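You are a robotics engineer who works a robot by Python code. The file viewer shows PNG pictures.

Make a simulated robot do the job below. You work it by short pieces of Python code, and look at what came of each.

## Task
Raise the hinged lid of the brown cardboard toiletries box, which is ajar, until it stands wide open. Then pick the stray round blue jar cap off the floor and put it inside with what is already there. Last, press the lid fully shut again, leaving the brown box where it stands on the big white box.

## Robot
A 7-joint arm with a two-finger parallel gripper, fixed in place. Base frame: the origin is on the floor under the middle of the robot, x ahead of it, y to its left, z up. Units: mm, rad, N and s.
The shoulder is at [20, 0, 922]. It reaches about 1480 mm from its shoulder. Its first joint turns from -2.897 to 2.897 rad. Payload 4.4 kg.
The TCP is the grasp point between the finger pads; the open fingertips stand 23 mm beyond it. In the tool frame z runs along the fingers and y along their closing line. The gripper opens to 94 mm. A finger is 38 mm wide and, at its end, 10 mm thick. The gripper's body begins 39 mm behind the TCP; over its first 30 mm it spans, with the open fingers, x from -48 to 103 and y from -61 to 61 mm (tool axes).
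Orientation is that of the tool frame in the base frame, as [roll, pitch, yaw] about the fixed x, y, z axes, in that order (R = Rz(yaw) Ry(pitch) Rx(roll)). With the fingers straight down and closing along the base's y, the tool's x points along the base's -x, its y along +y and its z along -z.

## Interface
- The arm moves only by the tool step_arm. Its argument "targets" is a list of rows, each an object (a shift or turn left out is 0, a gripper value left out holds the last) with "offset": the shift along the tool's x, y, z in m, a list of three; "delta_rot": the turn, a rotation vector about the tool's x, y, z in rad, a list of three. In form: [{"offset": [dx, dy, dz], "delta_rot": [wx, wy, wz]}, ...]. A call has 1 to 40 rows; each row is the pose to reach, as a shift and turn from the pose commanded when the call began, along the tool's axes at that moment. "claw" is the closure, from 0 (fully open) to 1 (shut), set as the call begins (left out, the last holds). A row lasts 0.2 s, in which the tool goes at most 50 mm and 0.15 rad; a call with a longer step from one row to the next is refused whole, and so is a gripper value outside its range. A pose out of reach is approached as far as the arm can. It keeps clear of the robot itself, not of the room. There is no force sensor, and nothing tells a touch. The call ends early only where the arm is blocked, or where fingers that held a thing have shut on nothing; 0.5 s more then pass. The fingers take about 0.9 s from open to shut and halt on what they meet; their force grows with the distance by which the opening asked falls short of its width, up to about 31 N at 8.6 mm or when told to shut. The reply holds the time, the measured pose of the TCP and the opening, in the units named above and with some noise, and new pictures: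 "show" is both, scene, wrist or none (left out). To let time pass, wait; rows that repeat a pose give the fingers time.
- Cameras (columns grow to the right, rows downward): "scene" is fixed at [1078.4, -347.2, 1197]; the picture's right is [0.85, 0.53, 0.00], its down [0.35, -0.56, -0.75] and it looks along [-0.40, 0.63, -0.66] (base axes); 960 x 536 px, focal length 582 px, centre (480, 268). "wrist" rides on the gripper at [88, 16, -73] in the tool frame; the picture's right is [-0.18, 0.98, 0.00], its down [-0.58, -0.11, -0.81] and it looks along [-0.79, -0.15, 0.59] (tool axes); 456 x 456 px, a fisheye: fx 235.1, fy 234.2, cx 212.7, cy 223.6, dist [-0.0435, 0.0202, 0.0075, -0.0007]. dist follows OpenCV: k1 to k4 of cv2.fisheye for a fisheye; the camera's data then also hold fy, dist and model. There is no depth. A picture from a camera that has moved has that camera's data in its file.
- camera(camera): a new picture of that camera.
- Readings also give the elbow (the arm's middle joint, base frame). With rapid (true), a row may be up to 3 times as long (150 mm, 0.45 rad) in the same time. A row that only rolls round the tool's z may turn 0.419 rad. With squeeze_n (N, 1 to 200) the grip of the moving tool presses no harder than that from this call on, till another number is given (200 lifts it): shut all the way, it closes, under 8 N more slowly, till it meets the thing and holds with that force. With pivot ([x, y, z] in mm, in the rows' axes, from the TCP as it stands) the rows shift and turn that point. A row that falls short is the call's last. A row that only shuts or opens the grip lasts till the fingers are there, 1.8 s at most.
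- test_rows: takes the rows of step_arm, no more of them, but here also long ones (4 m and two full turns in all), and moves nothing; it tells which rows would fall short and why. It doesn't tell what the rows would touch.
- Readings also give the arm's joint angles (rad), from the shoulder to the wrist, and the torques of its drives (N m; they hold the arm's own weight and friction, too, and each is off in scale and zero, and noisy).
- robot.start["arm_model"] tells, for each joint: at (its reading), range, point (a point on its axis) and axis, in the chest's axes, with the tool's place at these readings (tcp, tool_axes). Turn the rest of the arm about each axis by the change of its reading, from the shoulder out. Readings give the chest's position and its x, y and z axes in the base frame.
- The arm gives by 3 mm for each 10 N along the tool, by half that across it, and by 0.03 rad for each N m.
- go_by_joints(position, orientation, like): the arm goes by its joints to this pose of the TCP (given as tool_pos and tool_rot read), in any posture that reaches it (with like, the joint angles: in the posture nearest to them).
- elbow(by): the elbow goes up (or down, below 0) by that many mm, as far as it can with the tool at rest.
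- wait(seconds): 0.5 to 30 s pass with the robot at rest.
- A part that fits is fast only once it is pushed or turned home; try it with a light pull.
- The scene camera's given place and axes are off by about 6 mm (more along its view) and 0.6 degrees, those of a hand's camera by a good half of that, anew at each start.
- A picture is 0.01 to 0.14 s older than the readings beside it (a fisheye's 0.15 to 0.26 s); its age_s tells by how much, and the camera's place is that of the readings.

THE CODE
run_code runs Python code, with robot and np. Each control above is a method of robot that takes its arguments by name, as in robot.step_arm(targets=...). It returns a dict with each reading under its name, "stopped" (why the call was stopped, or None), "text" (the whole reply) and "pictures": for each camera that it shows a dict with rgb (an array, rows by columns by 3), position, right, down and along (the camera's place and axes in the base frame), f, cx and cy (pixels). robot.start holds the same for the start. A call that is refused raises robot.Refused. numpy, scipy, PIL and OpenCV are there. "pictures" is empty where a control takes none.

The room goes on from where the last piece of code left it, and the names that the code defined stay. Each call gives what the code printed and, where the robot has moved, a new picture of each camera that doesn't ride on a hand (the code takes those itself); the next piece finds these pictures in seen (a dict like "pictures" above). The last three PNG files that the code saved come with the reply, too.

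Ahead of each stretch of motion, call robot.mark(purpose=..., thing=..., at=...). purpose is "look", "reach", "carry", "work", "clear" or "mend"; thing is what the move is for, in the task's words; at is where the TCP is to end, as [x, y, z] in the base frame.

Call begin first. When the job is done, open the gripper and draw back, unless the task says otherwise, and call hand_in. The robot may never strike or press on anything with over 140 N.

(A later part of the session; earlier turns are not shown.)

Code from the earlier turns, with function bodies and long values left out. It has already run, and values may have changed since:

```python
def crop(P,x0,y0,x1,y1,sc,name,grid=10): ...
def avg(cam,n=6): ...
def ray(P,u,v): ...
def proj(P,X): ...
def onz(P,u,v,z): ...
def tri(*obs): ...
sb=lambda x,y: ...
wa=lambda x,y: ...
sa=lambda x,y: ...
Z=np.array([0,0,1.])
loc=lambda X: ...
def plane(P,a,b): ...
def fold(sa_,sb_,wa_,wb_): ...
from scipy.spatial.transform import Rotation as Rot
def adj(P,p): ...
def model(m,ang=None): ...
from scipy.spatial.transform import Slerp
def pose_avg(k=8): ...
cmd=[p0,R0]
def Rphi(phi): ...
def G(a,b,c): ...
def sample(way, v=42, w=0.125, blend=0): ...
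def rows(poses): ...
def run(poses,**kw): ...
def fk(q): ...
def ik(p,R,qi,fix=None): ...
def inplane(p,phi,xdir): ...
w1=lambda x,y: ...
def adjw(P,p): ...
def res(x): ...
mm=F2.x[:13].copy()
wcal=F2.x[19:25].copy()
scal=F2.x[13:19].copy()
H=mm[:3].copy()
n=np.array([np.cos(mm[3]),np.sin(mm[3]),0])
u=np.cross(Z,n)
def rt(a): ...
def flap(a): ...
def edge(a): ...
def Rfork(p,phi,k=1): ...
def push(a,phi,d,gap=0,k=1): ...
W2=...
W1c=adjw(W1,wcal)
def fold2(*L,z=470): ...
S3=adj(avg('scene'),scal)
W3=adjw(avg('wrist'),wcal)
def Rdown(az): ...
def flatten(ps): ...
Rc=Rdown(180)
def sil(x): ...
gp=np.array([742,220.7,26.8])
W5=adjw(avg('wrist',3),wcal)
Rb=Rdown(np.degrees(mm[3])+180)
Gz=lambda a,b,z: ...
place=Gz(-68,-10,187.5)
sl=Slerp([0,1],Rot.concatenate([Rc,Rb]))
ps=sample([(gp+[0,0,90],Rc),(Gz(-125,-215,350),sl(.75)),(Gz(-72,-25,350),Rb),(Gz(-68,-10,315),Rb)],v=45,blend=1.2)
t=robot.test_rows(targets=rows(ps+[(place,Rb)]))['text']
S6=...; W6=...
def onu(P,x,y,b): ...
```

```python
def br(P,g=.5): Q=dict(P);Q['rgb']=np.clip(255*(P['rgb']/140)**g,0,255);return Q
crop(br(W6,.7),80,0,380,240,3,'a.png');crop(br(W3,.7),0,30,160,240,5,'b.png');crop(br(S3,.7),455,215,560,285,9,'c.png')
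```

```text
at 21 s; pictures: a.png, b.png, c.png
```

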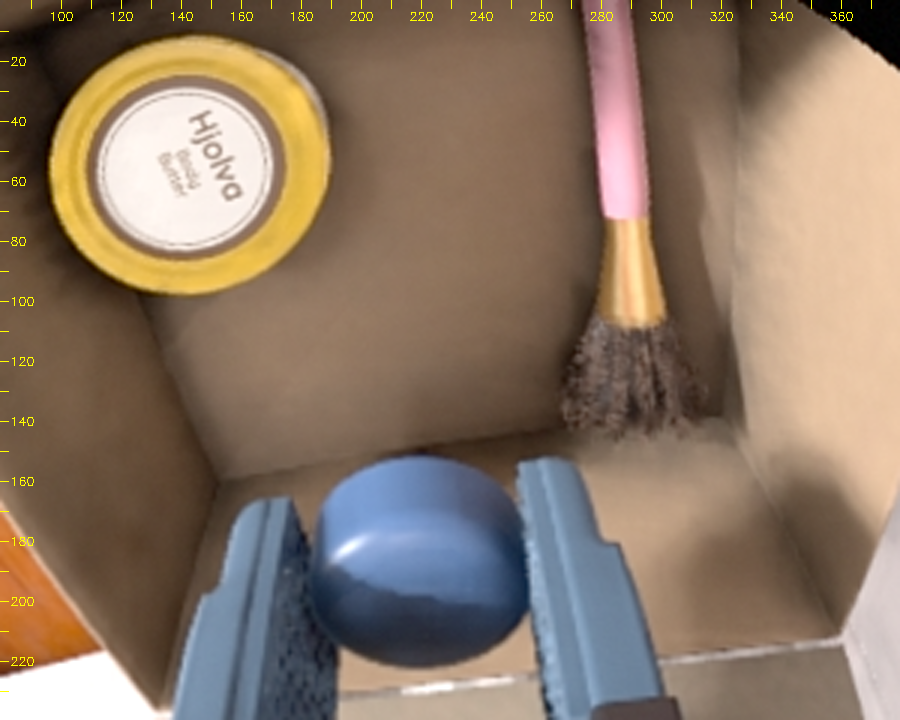

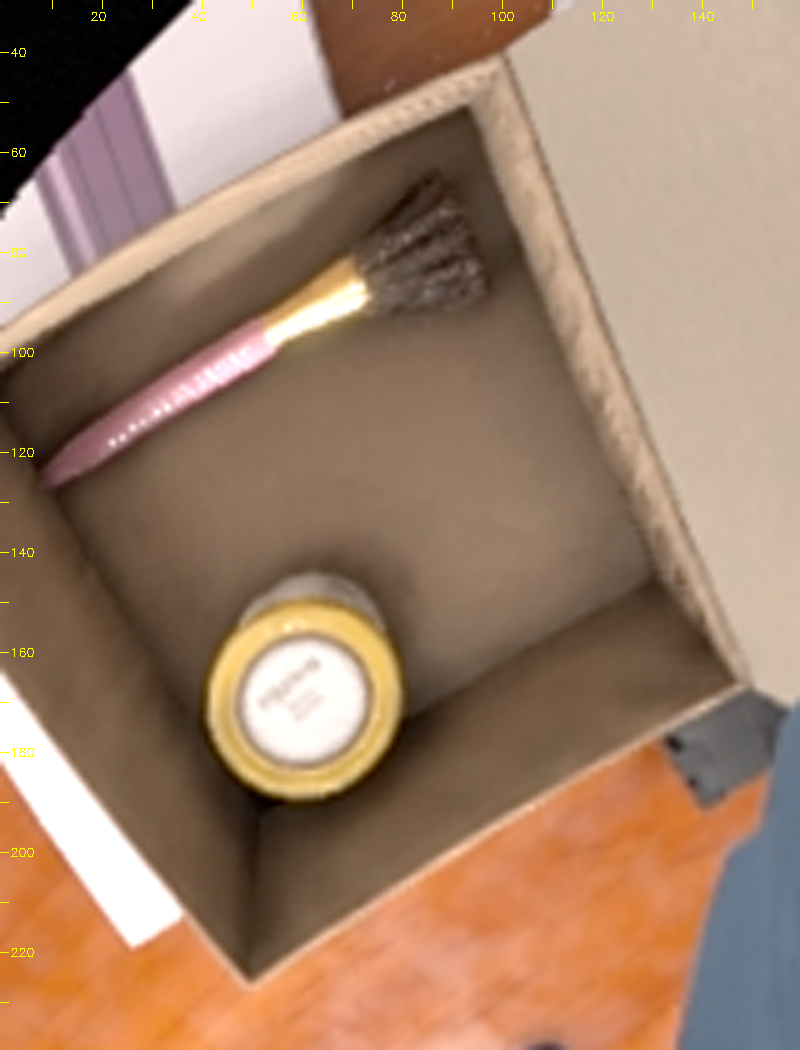

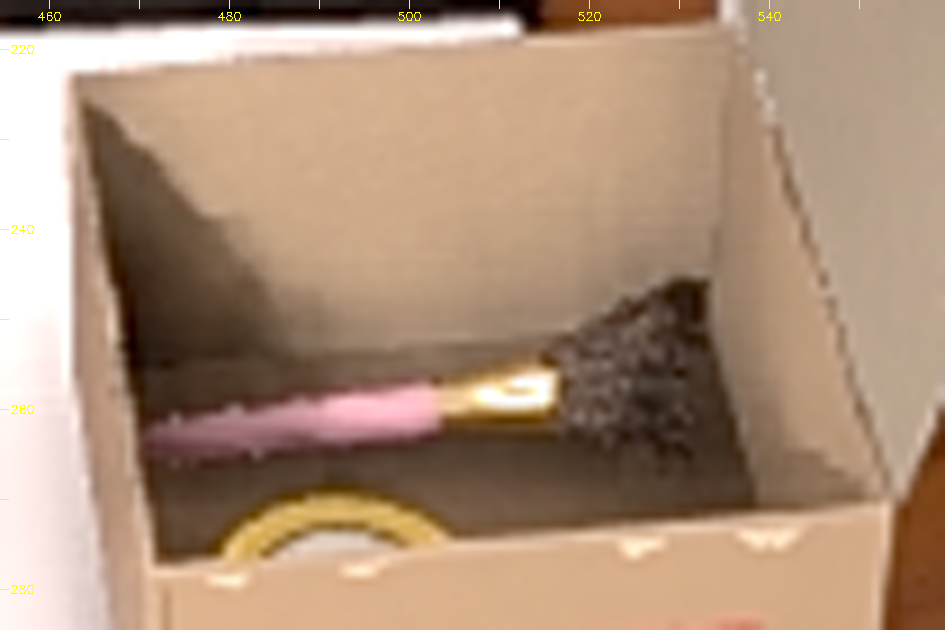

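```python
print(onu(S3,500,252.8,103))
place=Gz(-65,-13,188.5)
robot.mark(purpose='carry',thing='round blue jar cap',at=place.tolist())
r=run(sample([(Gz(-65,-13,275),Rb),(place,Rb)],v=28))
robot.mark(purpose='clear',thing='round blue jar cap',at=Gz(-66,-13,335).tolist())
g=49
r=run([(place,Rb)],claw=1-g/94.3,squeeze_n=200)
W7=adjw(avg('wrist',3),wcal);crop(W7,0,0,456,456,2,'a.png',20)
```

```text
[-94.1 103.  159.3]
t: 22.6
tool_pos: [583.5, 630.7, 189.1]
tool_rot: [-3.14, -0.001, -2.465]
opening: 38.4
joint angles: [-0.841, 0.942, 1.14, 0.634, -0.003, 0.429, 0.168]
joint torques: [-0.08, -95.0, -28.78, -4.09, -0.13, -1.15, -0.29]
elbow: [385.3, 405.0, 911.0]
joints allow a turn about the tool's z of: [2.793, -3.142]
chest position: [0.7, -0.6, 921.5]
chest axes: [[1.0, 0.0, 0.0], [0.0, 1.0, 0.0], [0.0, 0.0, 1.0]]
stopped None err [-2.245  1.349  0.6  ] [0.002 0.001 0.004]
t: 23.3
tool_pos: [583.5, 630.7, 189.3]
tool_rot: [-3.139, -0.002, -2.455]
opening: 49.4
joint angles: [-0.841, 0.942, 1.14, 0.634, -0.003, 0.428, 0.159]
joint torques: [-0.2, -94.7, -26.65, -5.37, -0.2, -0.92, -0.25]
elbow: [384.9, 403.7, 915.9]
joints allow a turn about the tool's z of: [2.793, -3.142]
chest position: [0.7, -0.6, 921.5]
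chest axes: [[1.0, 0.0, 0.0], [0.0, 1.0, 0.0], [0.0, 0.0, 1.0]]
stopped None err [-2.245  1.349  0.8  ] [ 0.003  0.002 -0.006]
at 23 s; pictures: scene, a.png
```

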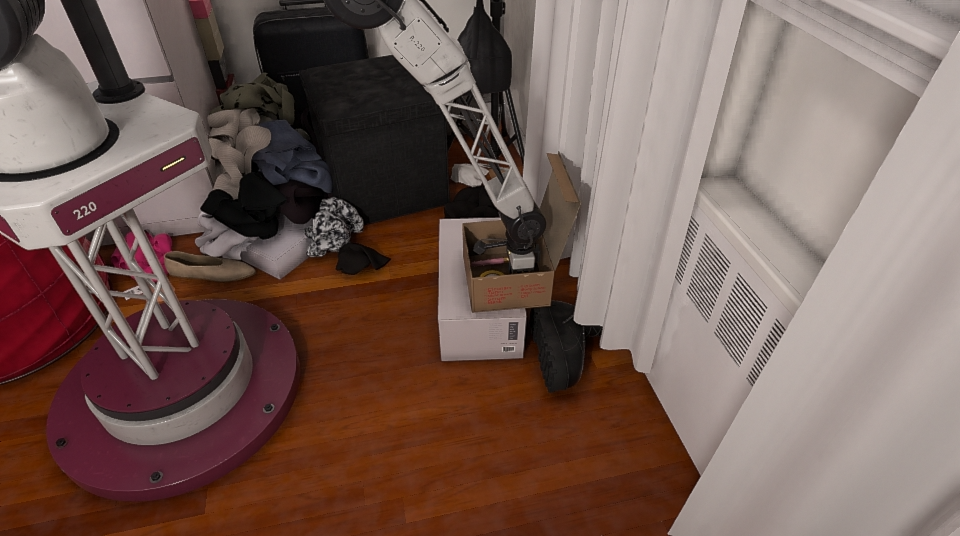

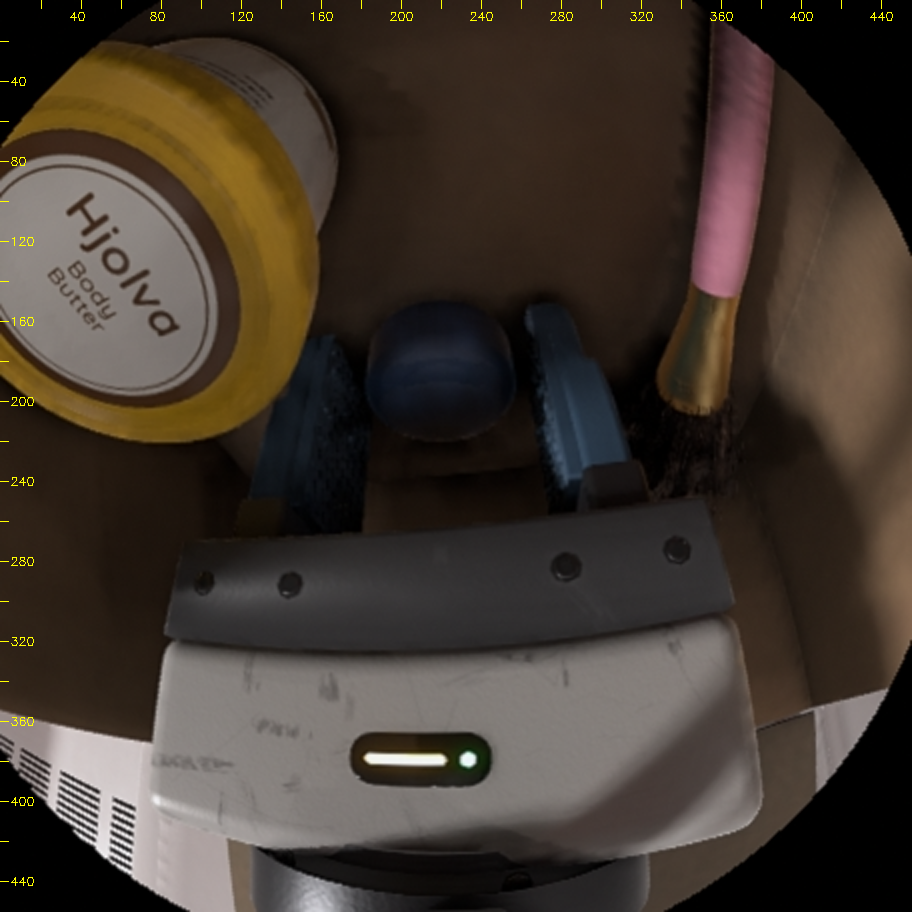

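```python
g=49.4
def pull(a,phi,e=17,gap=0,k=1):
    R=Rfork(edge(a),phi,k)
    if a>=phi: return edge(a)-R.apply([0,g/2-gap,23-e]),R
    return H+(196-e)*rt(a)[0]-R.apply([0,g/2,23]),R
pin,Rin=pull(101.5,58,17,6);pout=pin+Rin.apply([0,0,-45])
for k,v in dict(tip=[18,35,23],tip2=[-18,35,23],body=[30,61,-39],body2=[-30,61,-39],cam=[110,32,-55]).items():print(k,loc(pin+Rin.apply(v)))
sl=Slerp([0,1],Rot.concatenate([Rb,Rin]))
ps=flatten(sample([(Gz(-65,-13,325),Rb),(Gz(-85,-8,430),sl(.42)),(Gz(-55,-4,520),sl(.82)),(pout,Rin)],v=42,w=.135,blend=.8)))
for p,R in ps: print(loc(p),[loc(p+R.apply(v))[[0,2]].round().tolist() for v in ([-19,35,23],[-30,61,-39])])
t=robot.test_rows(targets=rows(ps+[(pin,Rin)]+[pull(a,58,k=np.clip((a-15)/45,0,1)) for a in np.linspace(100,0,10)]))['text'];print(t)
if 'every row' in t:
    robot.mark(purpose='reach',thing='lid of the brown cardboard box',at=pin.tolist())
    r=run(ps)
    S8=adj(avg('scene'),scal);W8=adjw(avg('wrist'),wcal)
    Q=dict(W8);Q['rgb']=W8['rgb'].copy()
    for b in range(-100,80,20):
        for X in (edge(101.5),flap(101.5)):
            x,y=proj(W8,X+b*u).round().astype(int)
            if 0<=y<456: Q['rgb'][y,x]=[0,255,0]
    crop(Q,0,0,456,456,2,'a.png',20);crop(S8,440,80,620,325,4,'b.png')
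```

```text
Traceback (most recent call last):
  File "code22", line 10
    ps=flatten(sample([(Gz(-65,-13,325),Rb),(Gz(-85,-8,430),sl(.42)),(Gz(-55,-4,520),sl(.82)),(pout,Rin)],v=42,w=.135,blend=.8)))
                                                                                                                                ^
SyntaxError: unmatched ')'
at 23 s; pictures: none, as the robot has not moved
```

```python
g=49.4
def pull(a,phi,e=17,gap=0,k=1):
    R=Rfork(edge(a),phi,k)
    if a>=phi: return edge(a)-R.apply([0,g/2-gap,23-e]),R
    return H+(196-e)*rt(a)[0]-R.apply([0,g/2,23]),R
pin,Rin=pull(101.5,58,17,6);pout=pin+Rin.apply([0,0,-45])
for k,v in dict(tip=[18,35,23],tip2=[-18,35,23],body=[30,61,-39],body2=[-30,61,-39],cam=[110,32,-55]).items():print(k,loc(pin+Rin.apply(v)))
sl=Slerp([0,1],Rot.concatenate([Rb,Rin]))
ps=flatten(sample([(Gz(-65,-13,325),Rb),(Gz(-85,-8,430),sl(.42)),(Gz(-55,-4,520),sl(.82)),(pout,Rin)],v=42,w=.135,blend=.8))
for p,R in ps: print(loc(p),[loc(p+R.apply(v))[[0,2]].round().tolist() for v in ([-19,35,23],[-30,61,-39])])
t=robot.test_rows(targets=rows(ps+[(pin,Rin)]+[pull(a,58,k=np.clip((a-15)/45,0,1)) for a in np.linspace(100,0,10)]))['text'];print(t)
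```

```text
tip [ 61.1  19.3 461.7]
tip2 [ 62.7 -16.5 459.2]
body [ 49.9  26.2 528.8]
body2 [ 52.5 -33.6 524.6]
cam [ 13.3 104.6 532.5]
[-65.  -13.  200.5] [[-46.0, 178.0], [-35.0, 240.0]]
[-65.  -13.  228.7] [[-46.0, 206.0], [-35.0, 268.0]]
[-65.  -13.  268.8] [[-46.0, 246.0], [-35.0, 308.0]]
[-65.3 -12.9 307.4] [[-46.0, 284.0], [-35.0, 346.0]]
[-67.4 -12.4 336.3] [[-45.0, 314.0], [-34.0, 376.0]]
[-71.  -11.5 356.8] [[-44.0, 336.0], [-32.0, 399.0]]
[-74.8 -10.5 376.6] [[-44.0, 357.0], [-32.0, 421.0]]
[-78.6  -9.6 396.4] [[-44.0, 379.0], [-32.0, 444.0]]
[-82.2  -8.7 416.2] [[-44.0, 401.0], [-33.0, 467.0]]
[-82.1  -7.8 435.3] [[-41.0, 423.0], [-32.0, 489.0]]
[-77.2  -7.  453.4] [[-34.0, 443.0], [-27.0, 510.0]]
[-71.3  -6.2 471.2] [[-26.0, 463.0], [-22.0, 531.0]]
[-65.3  -5.4 489.1] [[-20.0, 483.0], [-17.0, 551.0]]
[-59.2  -4.6 506.6] [[-14.0, 502.0], [-14.0, 570.0]]
[-46.9  -4.1 514.3] [[-2.0, 511.0], [-6.0, 579.0]]
[-26.3  -4.1 508.5] [[18.0, 506.0], [11.0, 573.0]]
[-10.5  -4.2 502.1] [[33.0, 500.0], [24.0, 566.0]]
[ -3.7  -4.2 499.4] [[39.0, 497.0], [29.0, 563.0]]
every row is in reach
at 23 s; pictures: scene
```

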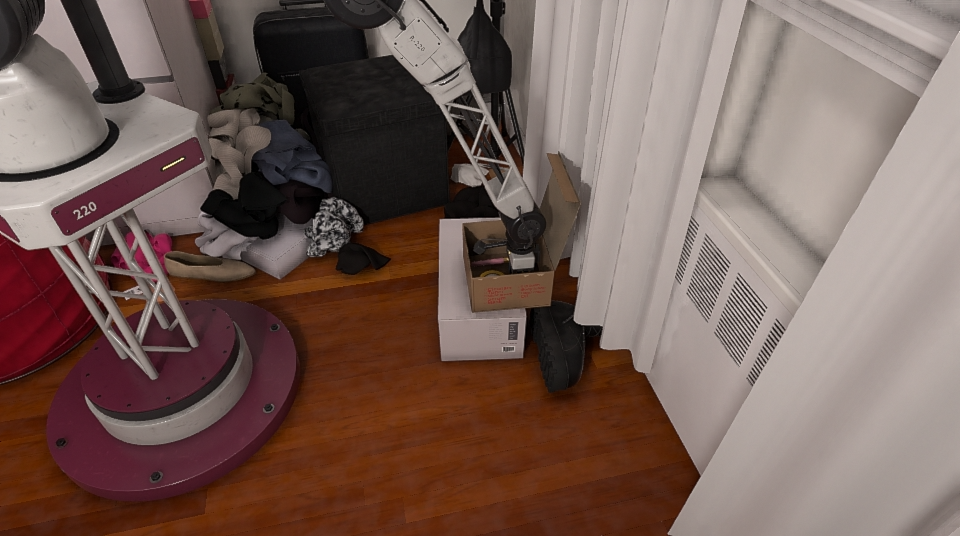

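```python
robot.mark(purpose='reach',thing='lid of the brown cardboard box',at=pin.tolist())
r=run(ps)
S8=adj(avg('scene'),scal);W8=adjw(avg('wrist'),wcal)
def overlay(W,a):
    Q=dict(W);Q['rgb']=W['rgb'].copy()
    for b in range(-100,80,20):
        for X in (edge(a),flap(a)):
            x,y=proj(W,X+b*u).round().astype(int)
            if 0<=y<456: Q['rgb'][y,x]=[0,255,0]
    return Q
crop(overlay(W8,101.5),0,0,456,456,2,'a.png',20);crop(S8,440,80,620,325,4,'b.png')
```

```text
t: 27.5
tool_pos: [626.3, 674.5, 499.4]
tool_rot: [2.582, -0.075, 2.294]
opening: 49.4
joint angles: [-0.84, 0.314, 1.403, 0.848, 0.182, 0.014, 1.527]
joint torques: [-0.07, -80.12, -33.14, -8.43, -0.11, -1.9, -0.29]
elbow: [305.4, 320.4, 1146.2]
joints allow a turn about the tool's z of: [4.014, -6.283]
chest position: [0.7, -0.6, 921.5]
chest axes: [[1.0, 0.0, 0.0], [0.0, 1.0, 0.0], [0.0, 0.0, 1.0]]
stopped None err [-1.559 -0.232 -0.017] [0.    0.003 0.003]
at 28 s; pictures: scene, a.png, b.png
```

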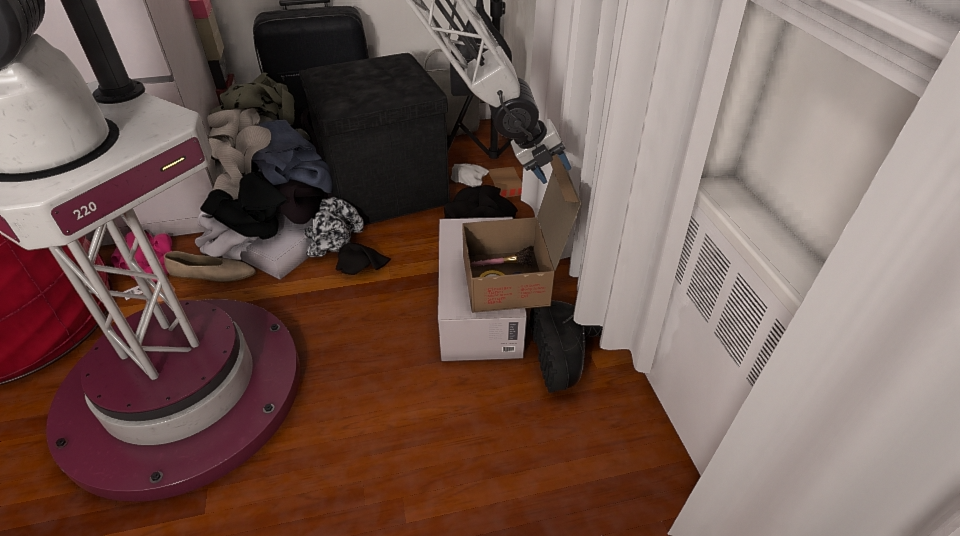

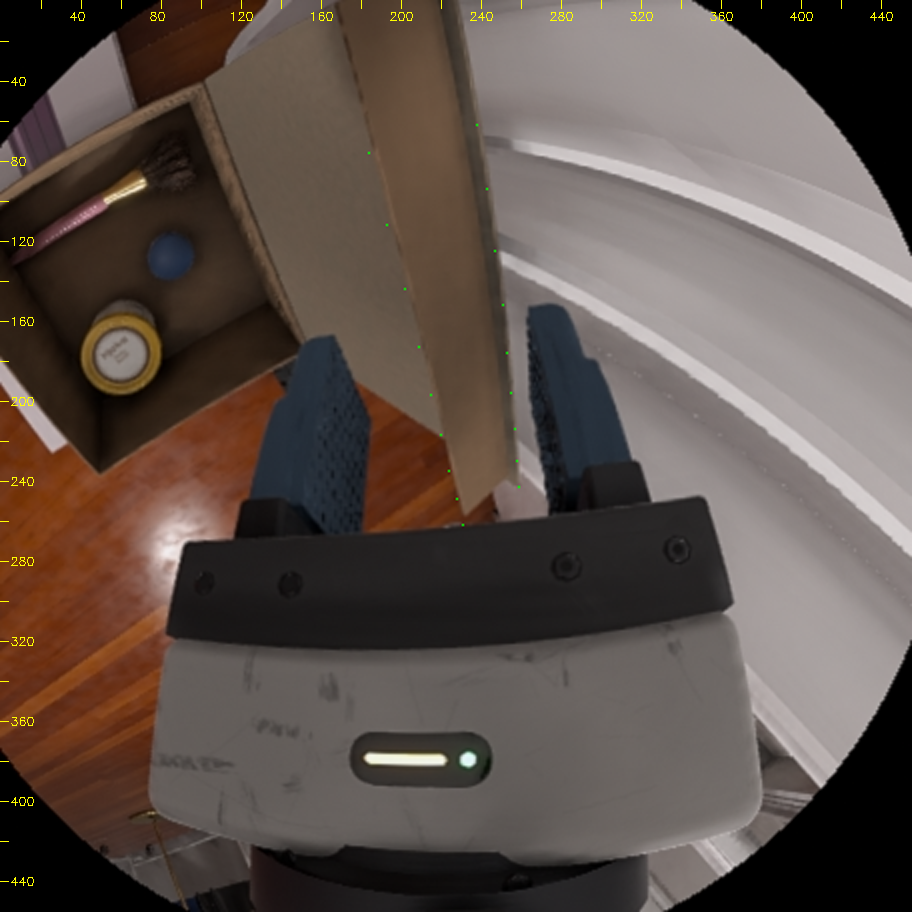

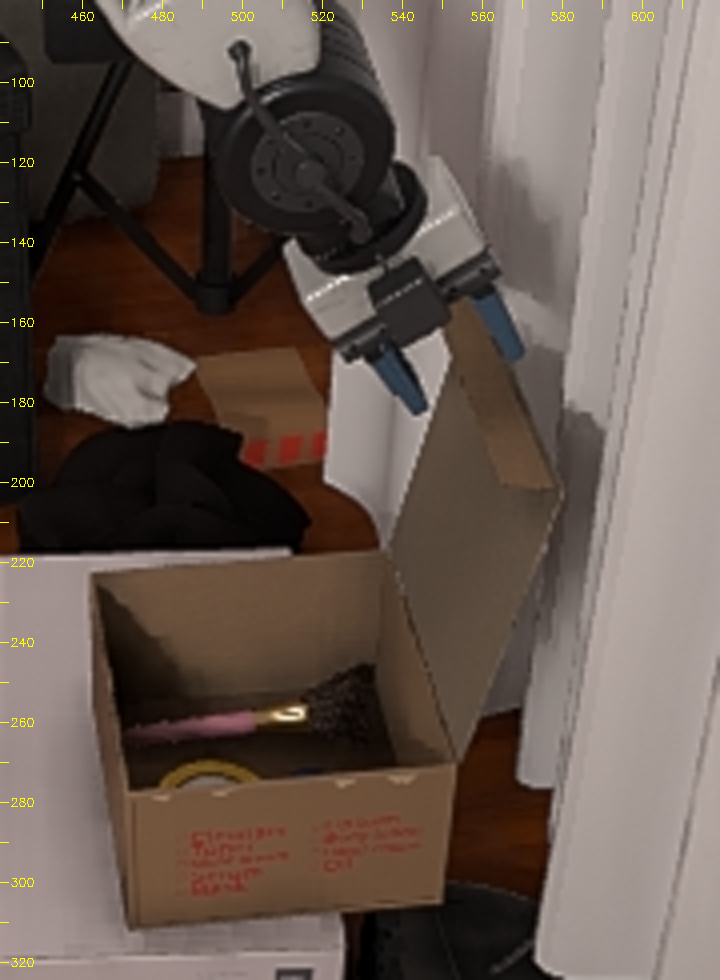

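```python
A=[99,94,86,77,68,59,50,41,32,24,17,12,9,7]
ps=[(pin+Rin.apply([0,0,-32]),Rin),(pin+Rin.apply([0,0,-11]),Rin),(pin,Rin)]+[pull(a,58,e=17+3*min(1,(101-a)/20),k=np.clip((a-15)/45,0,1)) for a in A]
t=robot.test_rows(targets=rows(ps))['text'];print(t)
if 'every row' in t:
    robot.mark(purpose='work',thing='lid of the brown cardboard box',at=pull(0,58,20,k=0)[0].tolist())
    r=run(ps)
    S9=adj(avg('scene'),scal);W9=adjw(avg('wrist'),wcal)
    crop(overlay(W9,7),0,0,456,456,2,'a.png',20);crop(S9,430,185,570,325,7,'b.png')
```

```text
every row is in reach
t: 31.3
tool_pos: [463.9, 549.7, 301.2]
tool_rot: [2.585, 0.0, 2.253]
opening: 49.4
joint angles: [-0.923, 0.487, 1.442, 1.035, 0.34, -0.386, 1.461]
joint torques: [-0.37, -71.53, -24.06, -0.96, -0.18, -2.07, -0.19]
elbow: [295.3, 364.4, 1059.7]
joints allow a turn about the tool's z of: [1.571, -4.538]
chest position: [0.7, -0.6, 921.5]
chest axes: [[1.0, 0.0, 0.0], [0.0, 1.0, 0.0], [0.0, 0.0, 1.0]]
stopped None err [-2.623  0.059 -0.822] [ 0.002  0.001 -0.002]
at 31 s; pictures: scene, a.png, b.png
```

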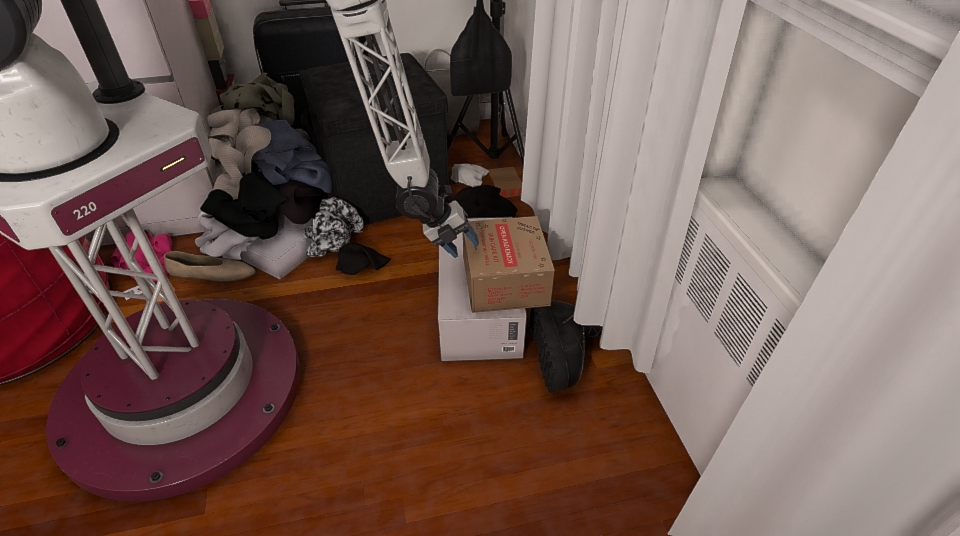

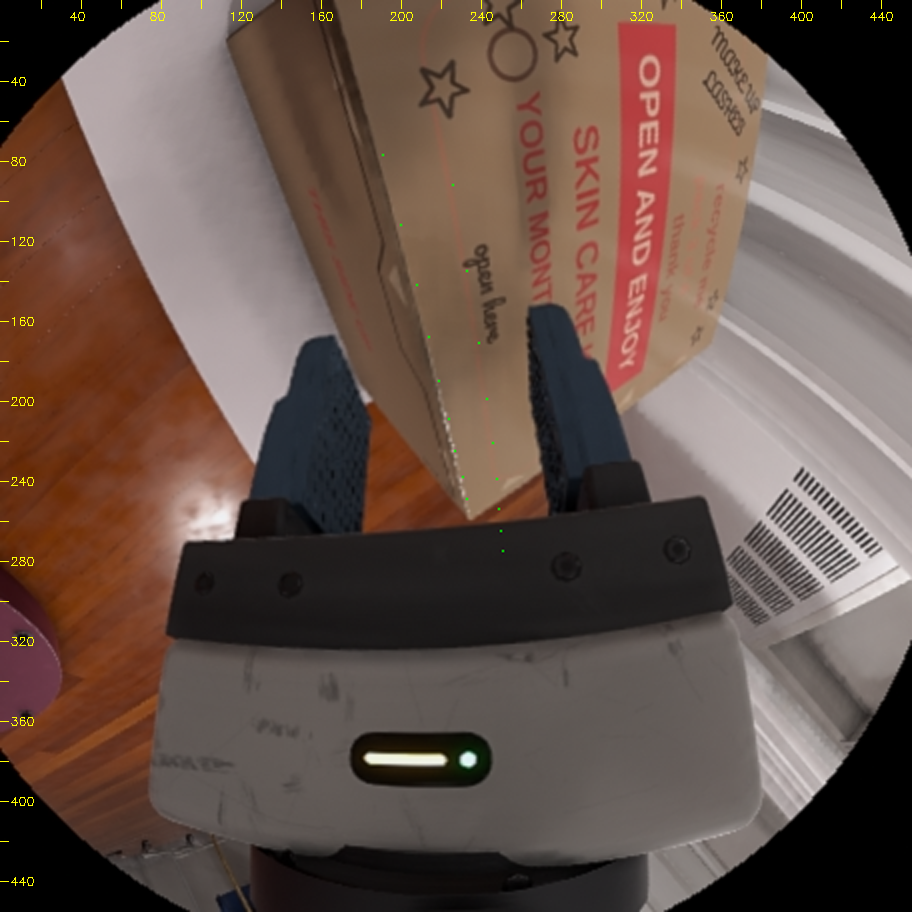

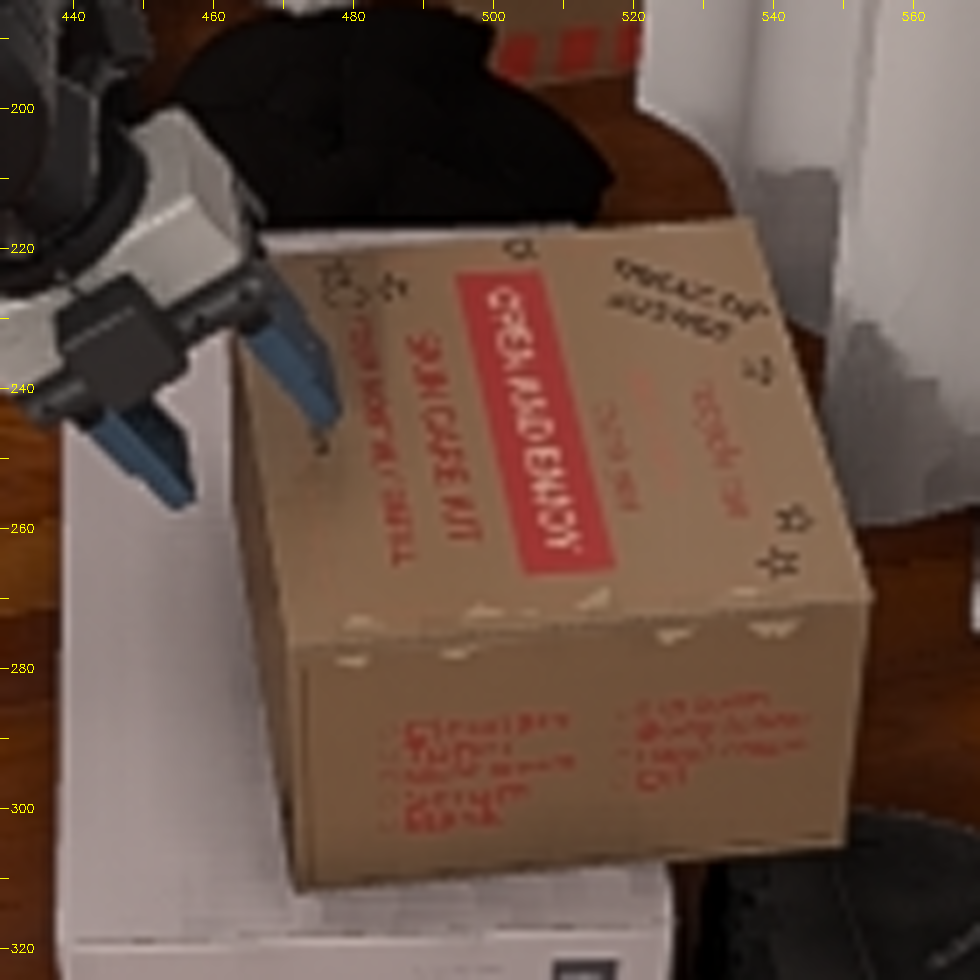

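```python
print('lid top',loc(tri((W9,221,44),(S9,485.8,225.3))[0]),loc(tri((W9,234,259),(S9,471,276.5))[0]))
pp,Rp=pull(0,58,22,k=0);pp=pp+[0,0,-1.5]
robot.mark(purpose='work',thing='lid of the brown cardboard box',at=pp.tolist())
c0=cmd[0].copy()
r=run([(c0+(pp-c0)*f,Rp) for f in (.35,.7,.9,1)])
S10=adj(avg('scene'),scal);W10=adjw(avg('wrist'),wcal)
crop(overlay(W10,0),0,0,456,456,2,'a.png',20);crop(S10,430,185,570,325,7,'b.png')
```

```text
lid top [-152.3   75.9  266.7] [-196.4 -103.2  273.8]
t: 32.3
tool_pos: [464.7, 550.8, 281.6]
tool_rot: [2.582, 0.001, 2.251]
opening: 49.5
joint angles: [-0.922, 0.527, 1.442, 1.004, 0.332, -0.398, 1.47]
joint torques: [-0.13, -63.76, -21.21, -0.27, -0.18, -0.6, -0.33]
elbow: [298.3, 372.0, 1037.7]
joints allow a turn about the tool's z of: [1.571, -4.538]
chest position: [0.7, -0.6, 921.5]
chest axes: [[1.0, 0.0, 0.0], [0.0, 1.0, 0.0], [0.0, 0.0, 1.0]]
stopped None err [-2.358  0.727  2.527] [-0.001 -0.001 -0.001]
at 32 s; pictures: scene, a.png, b.png
```

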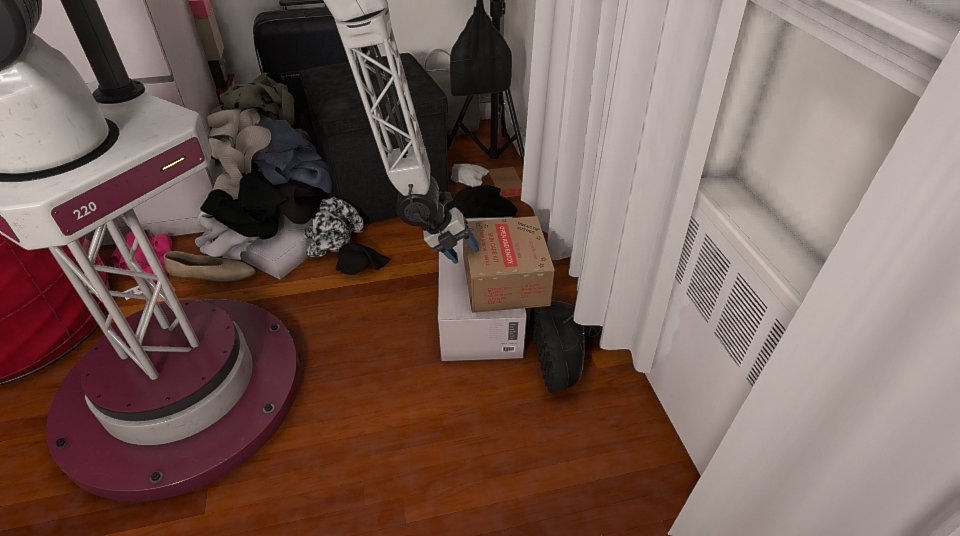

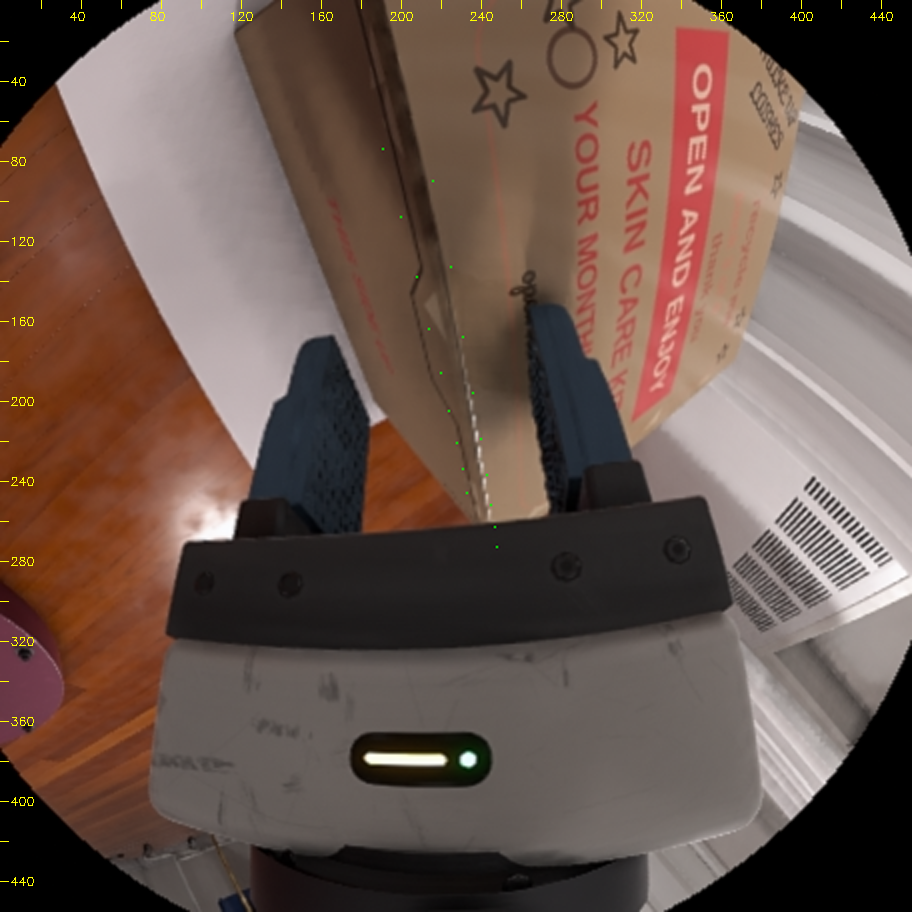

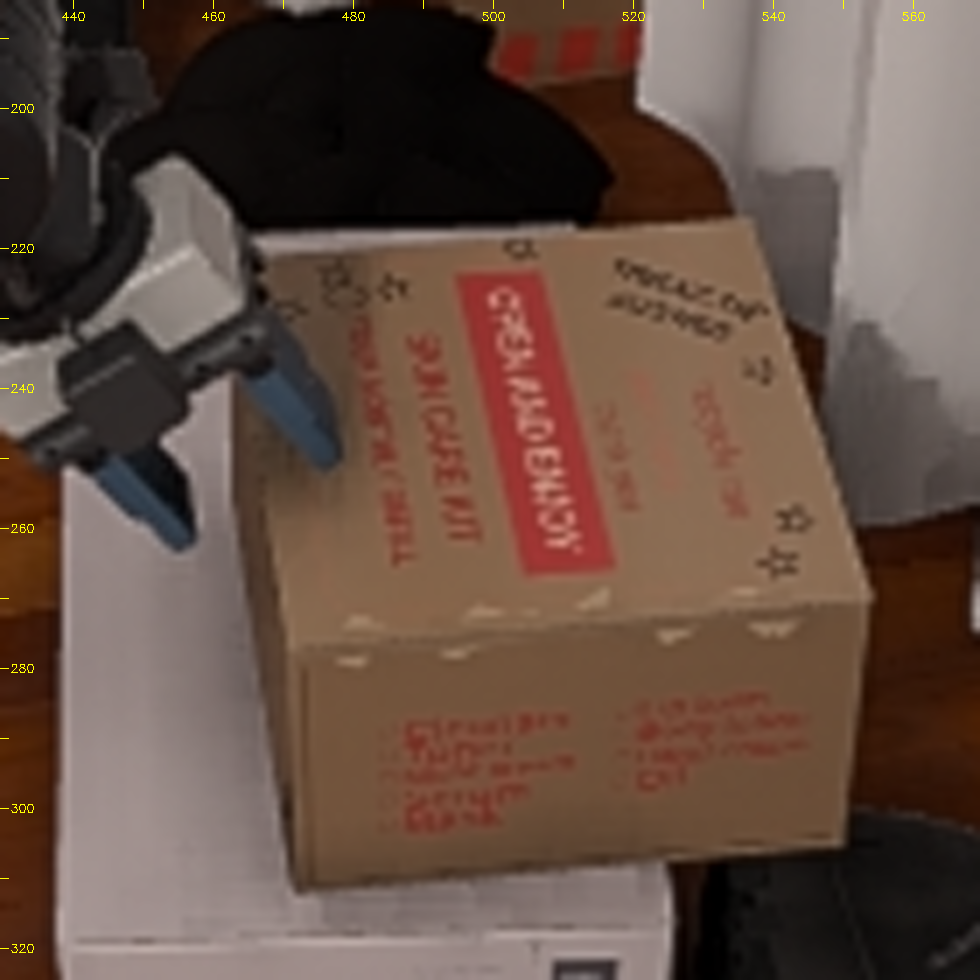

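```python
end=cmd[0]-70*n+150*Z
robot.mark(purpose='clear',thing='lid of the brown cardboard box',at=end.tolist())
r=run(sample([(end,cmd[1])],v=36),claw=0)
S11=adj(avg('scene'),scal);W11=adjw(avg('wrist'),wcal)
crop(overlay(W11,0),0,0,456,456,2,'a.png',20);crop(S11,450,185,570,325,8,'b.png')
```

```text
t: 34.2
tool_pos: [411.0, 506.3, 429.5]
tool_rot: [2.582, -0.001, 2.252]
opening: 93.5
joint angles: [-0.951, 0.169, 1.463, 1.335, 0.375, -0.391, 1.454]
joint torques: [-0.14, -58.14, -26.21, -0.98, -0.18, -1.9, -0.2]
elbow: [248.9, 316.8, 1187.1]
joints allow a turn about the tool's z of: [1.571, -4.538]
chest position: [0.7, -0.6, 921.5]
chest axes: [[1.0, 0.0, 0.0], [0.0, 1.0, 0.0], [0.0, 0.0, 1.0]]
stopped None err [-1.633  0.248  0.427] [-0.001  0.001 -0.   ]
at 34 s; pictures: scene, a.png, b.png
```

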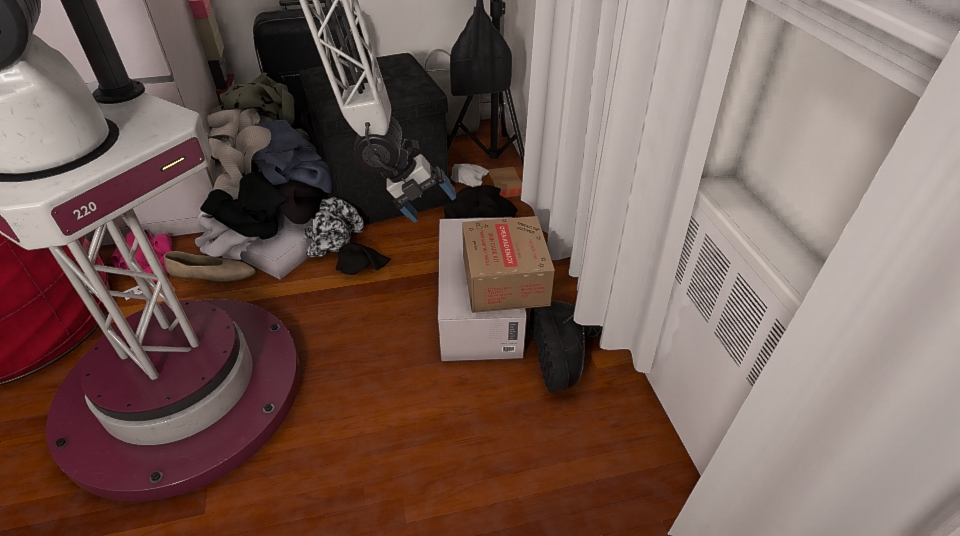

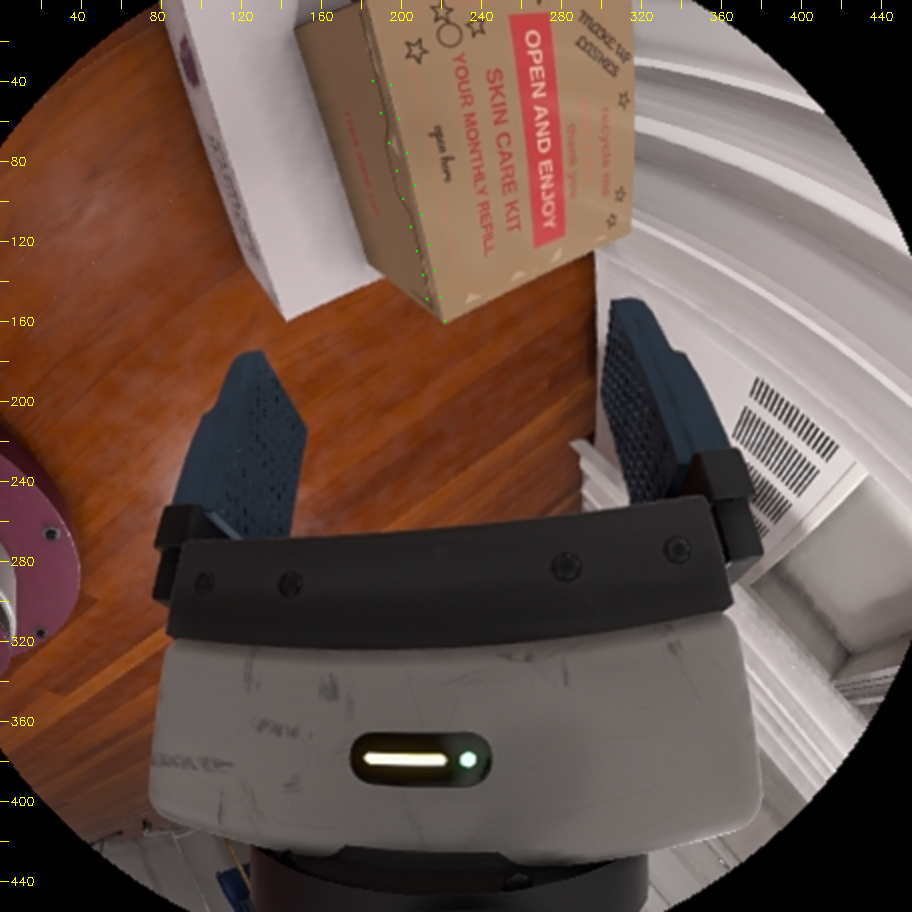

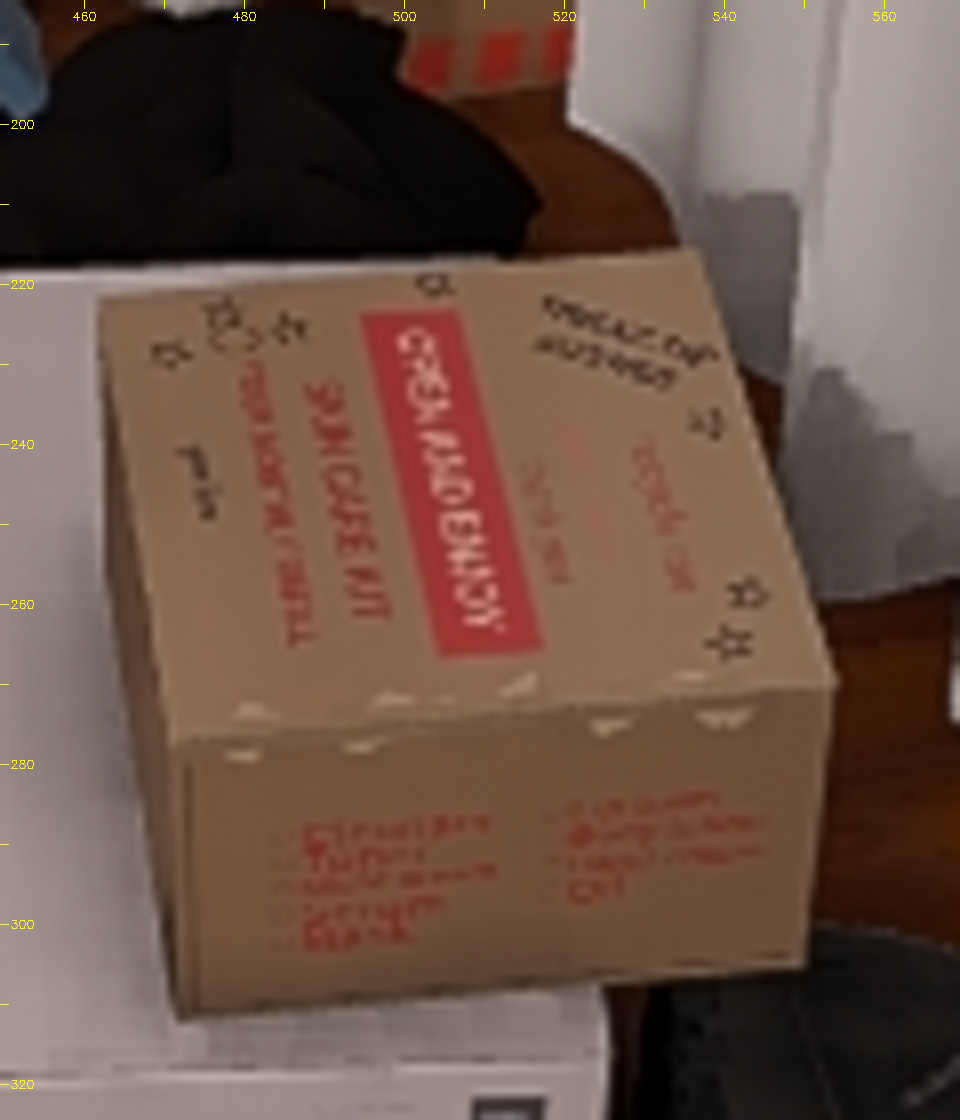

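Request:
hand_in()

```text
Handed in.
```

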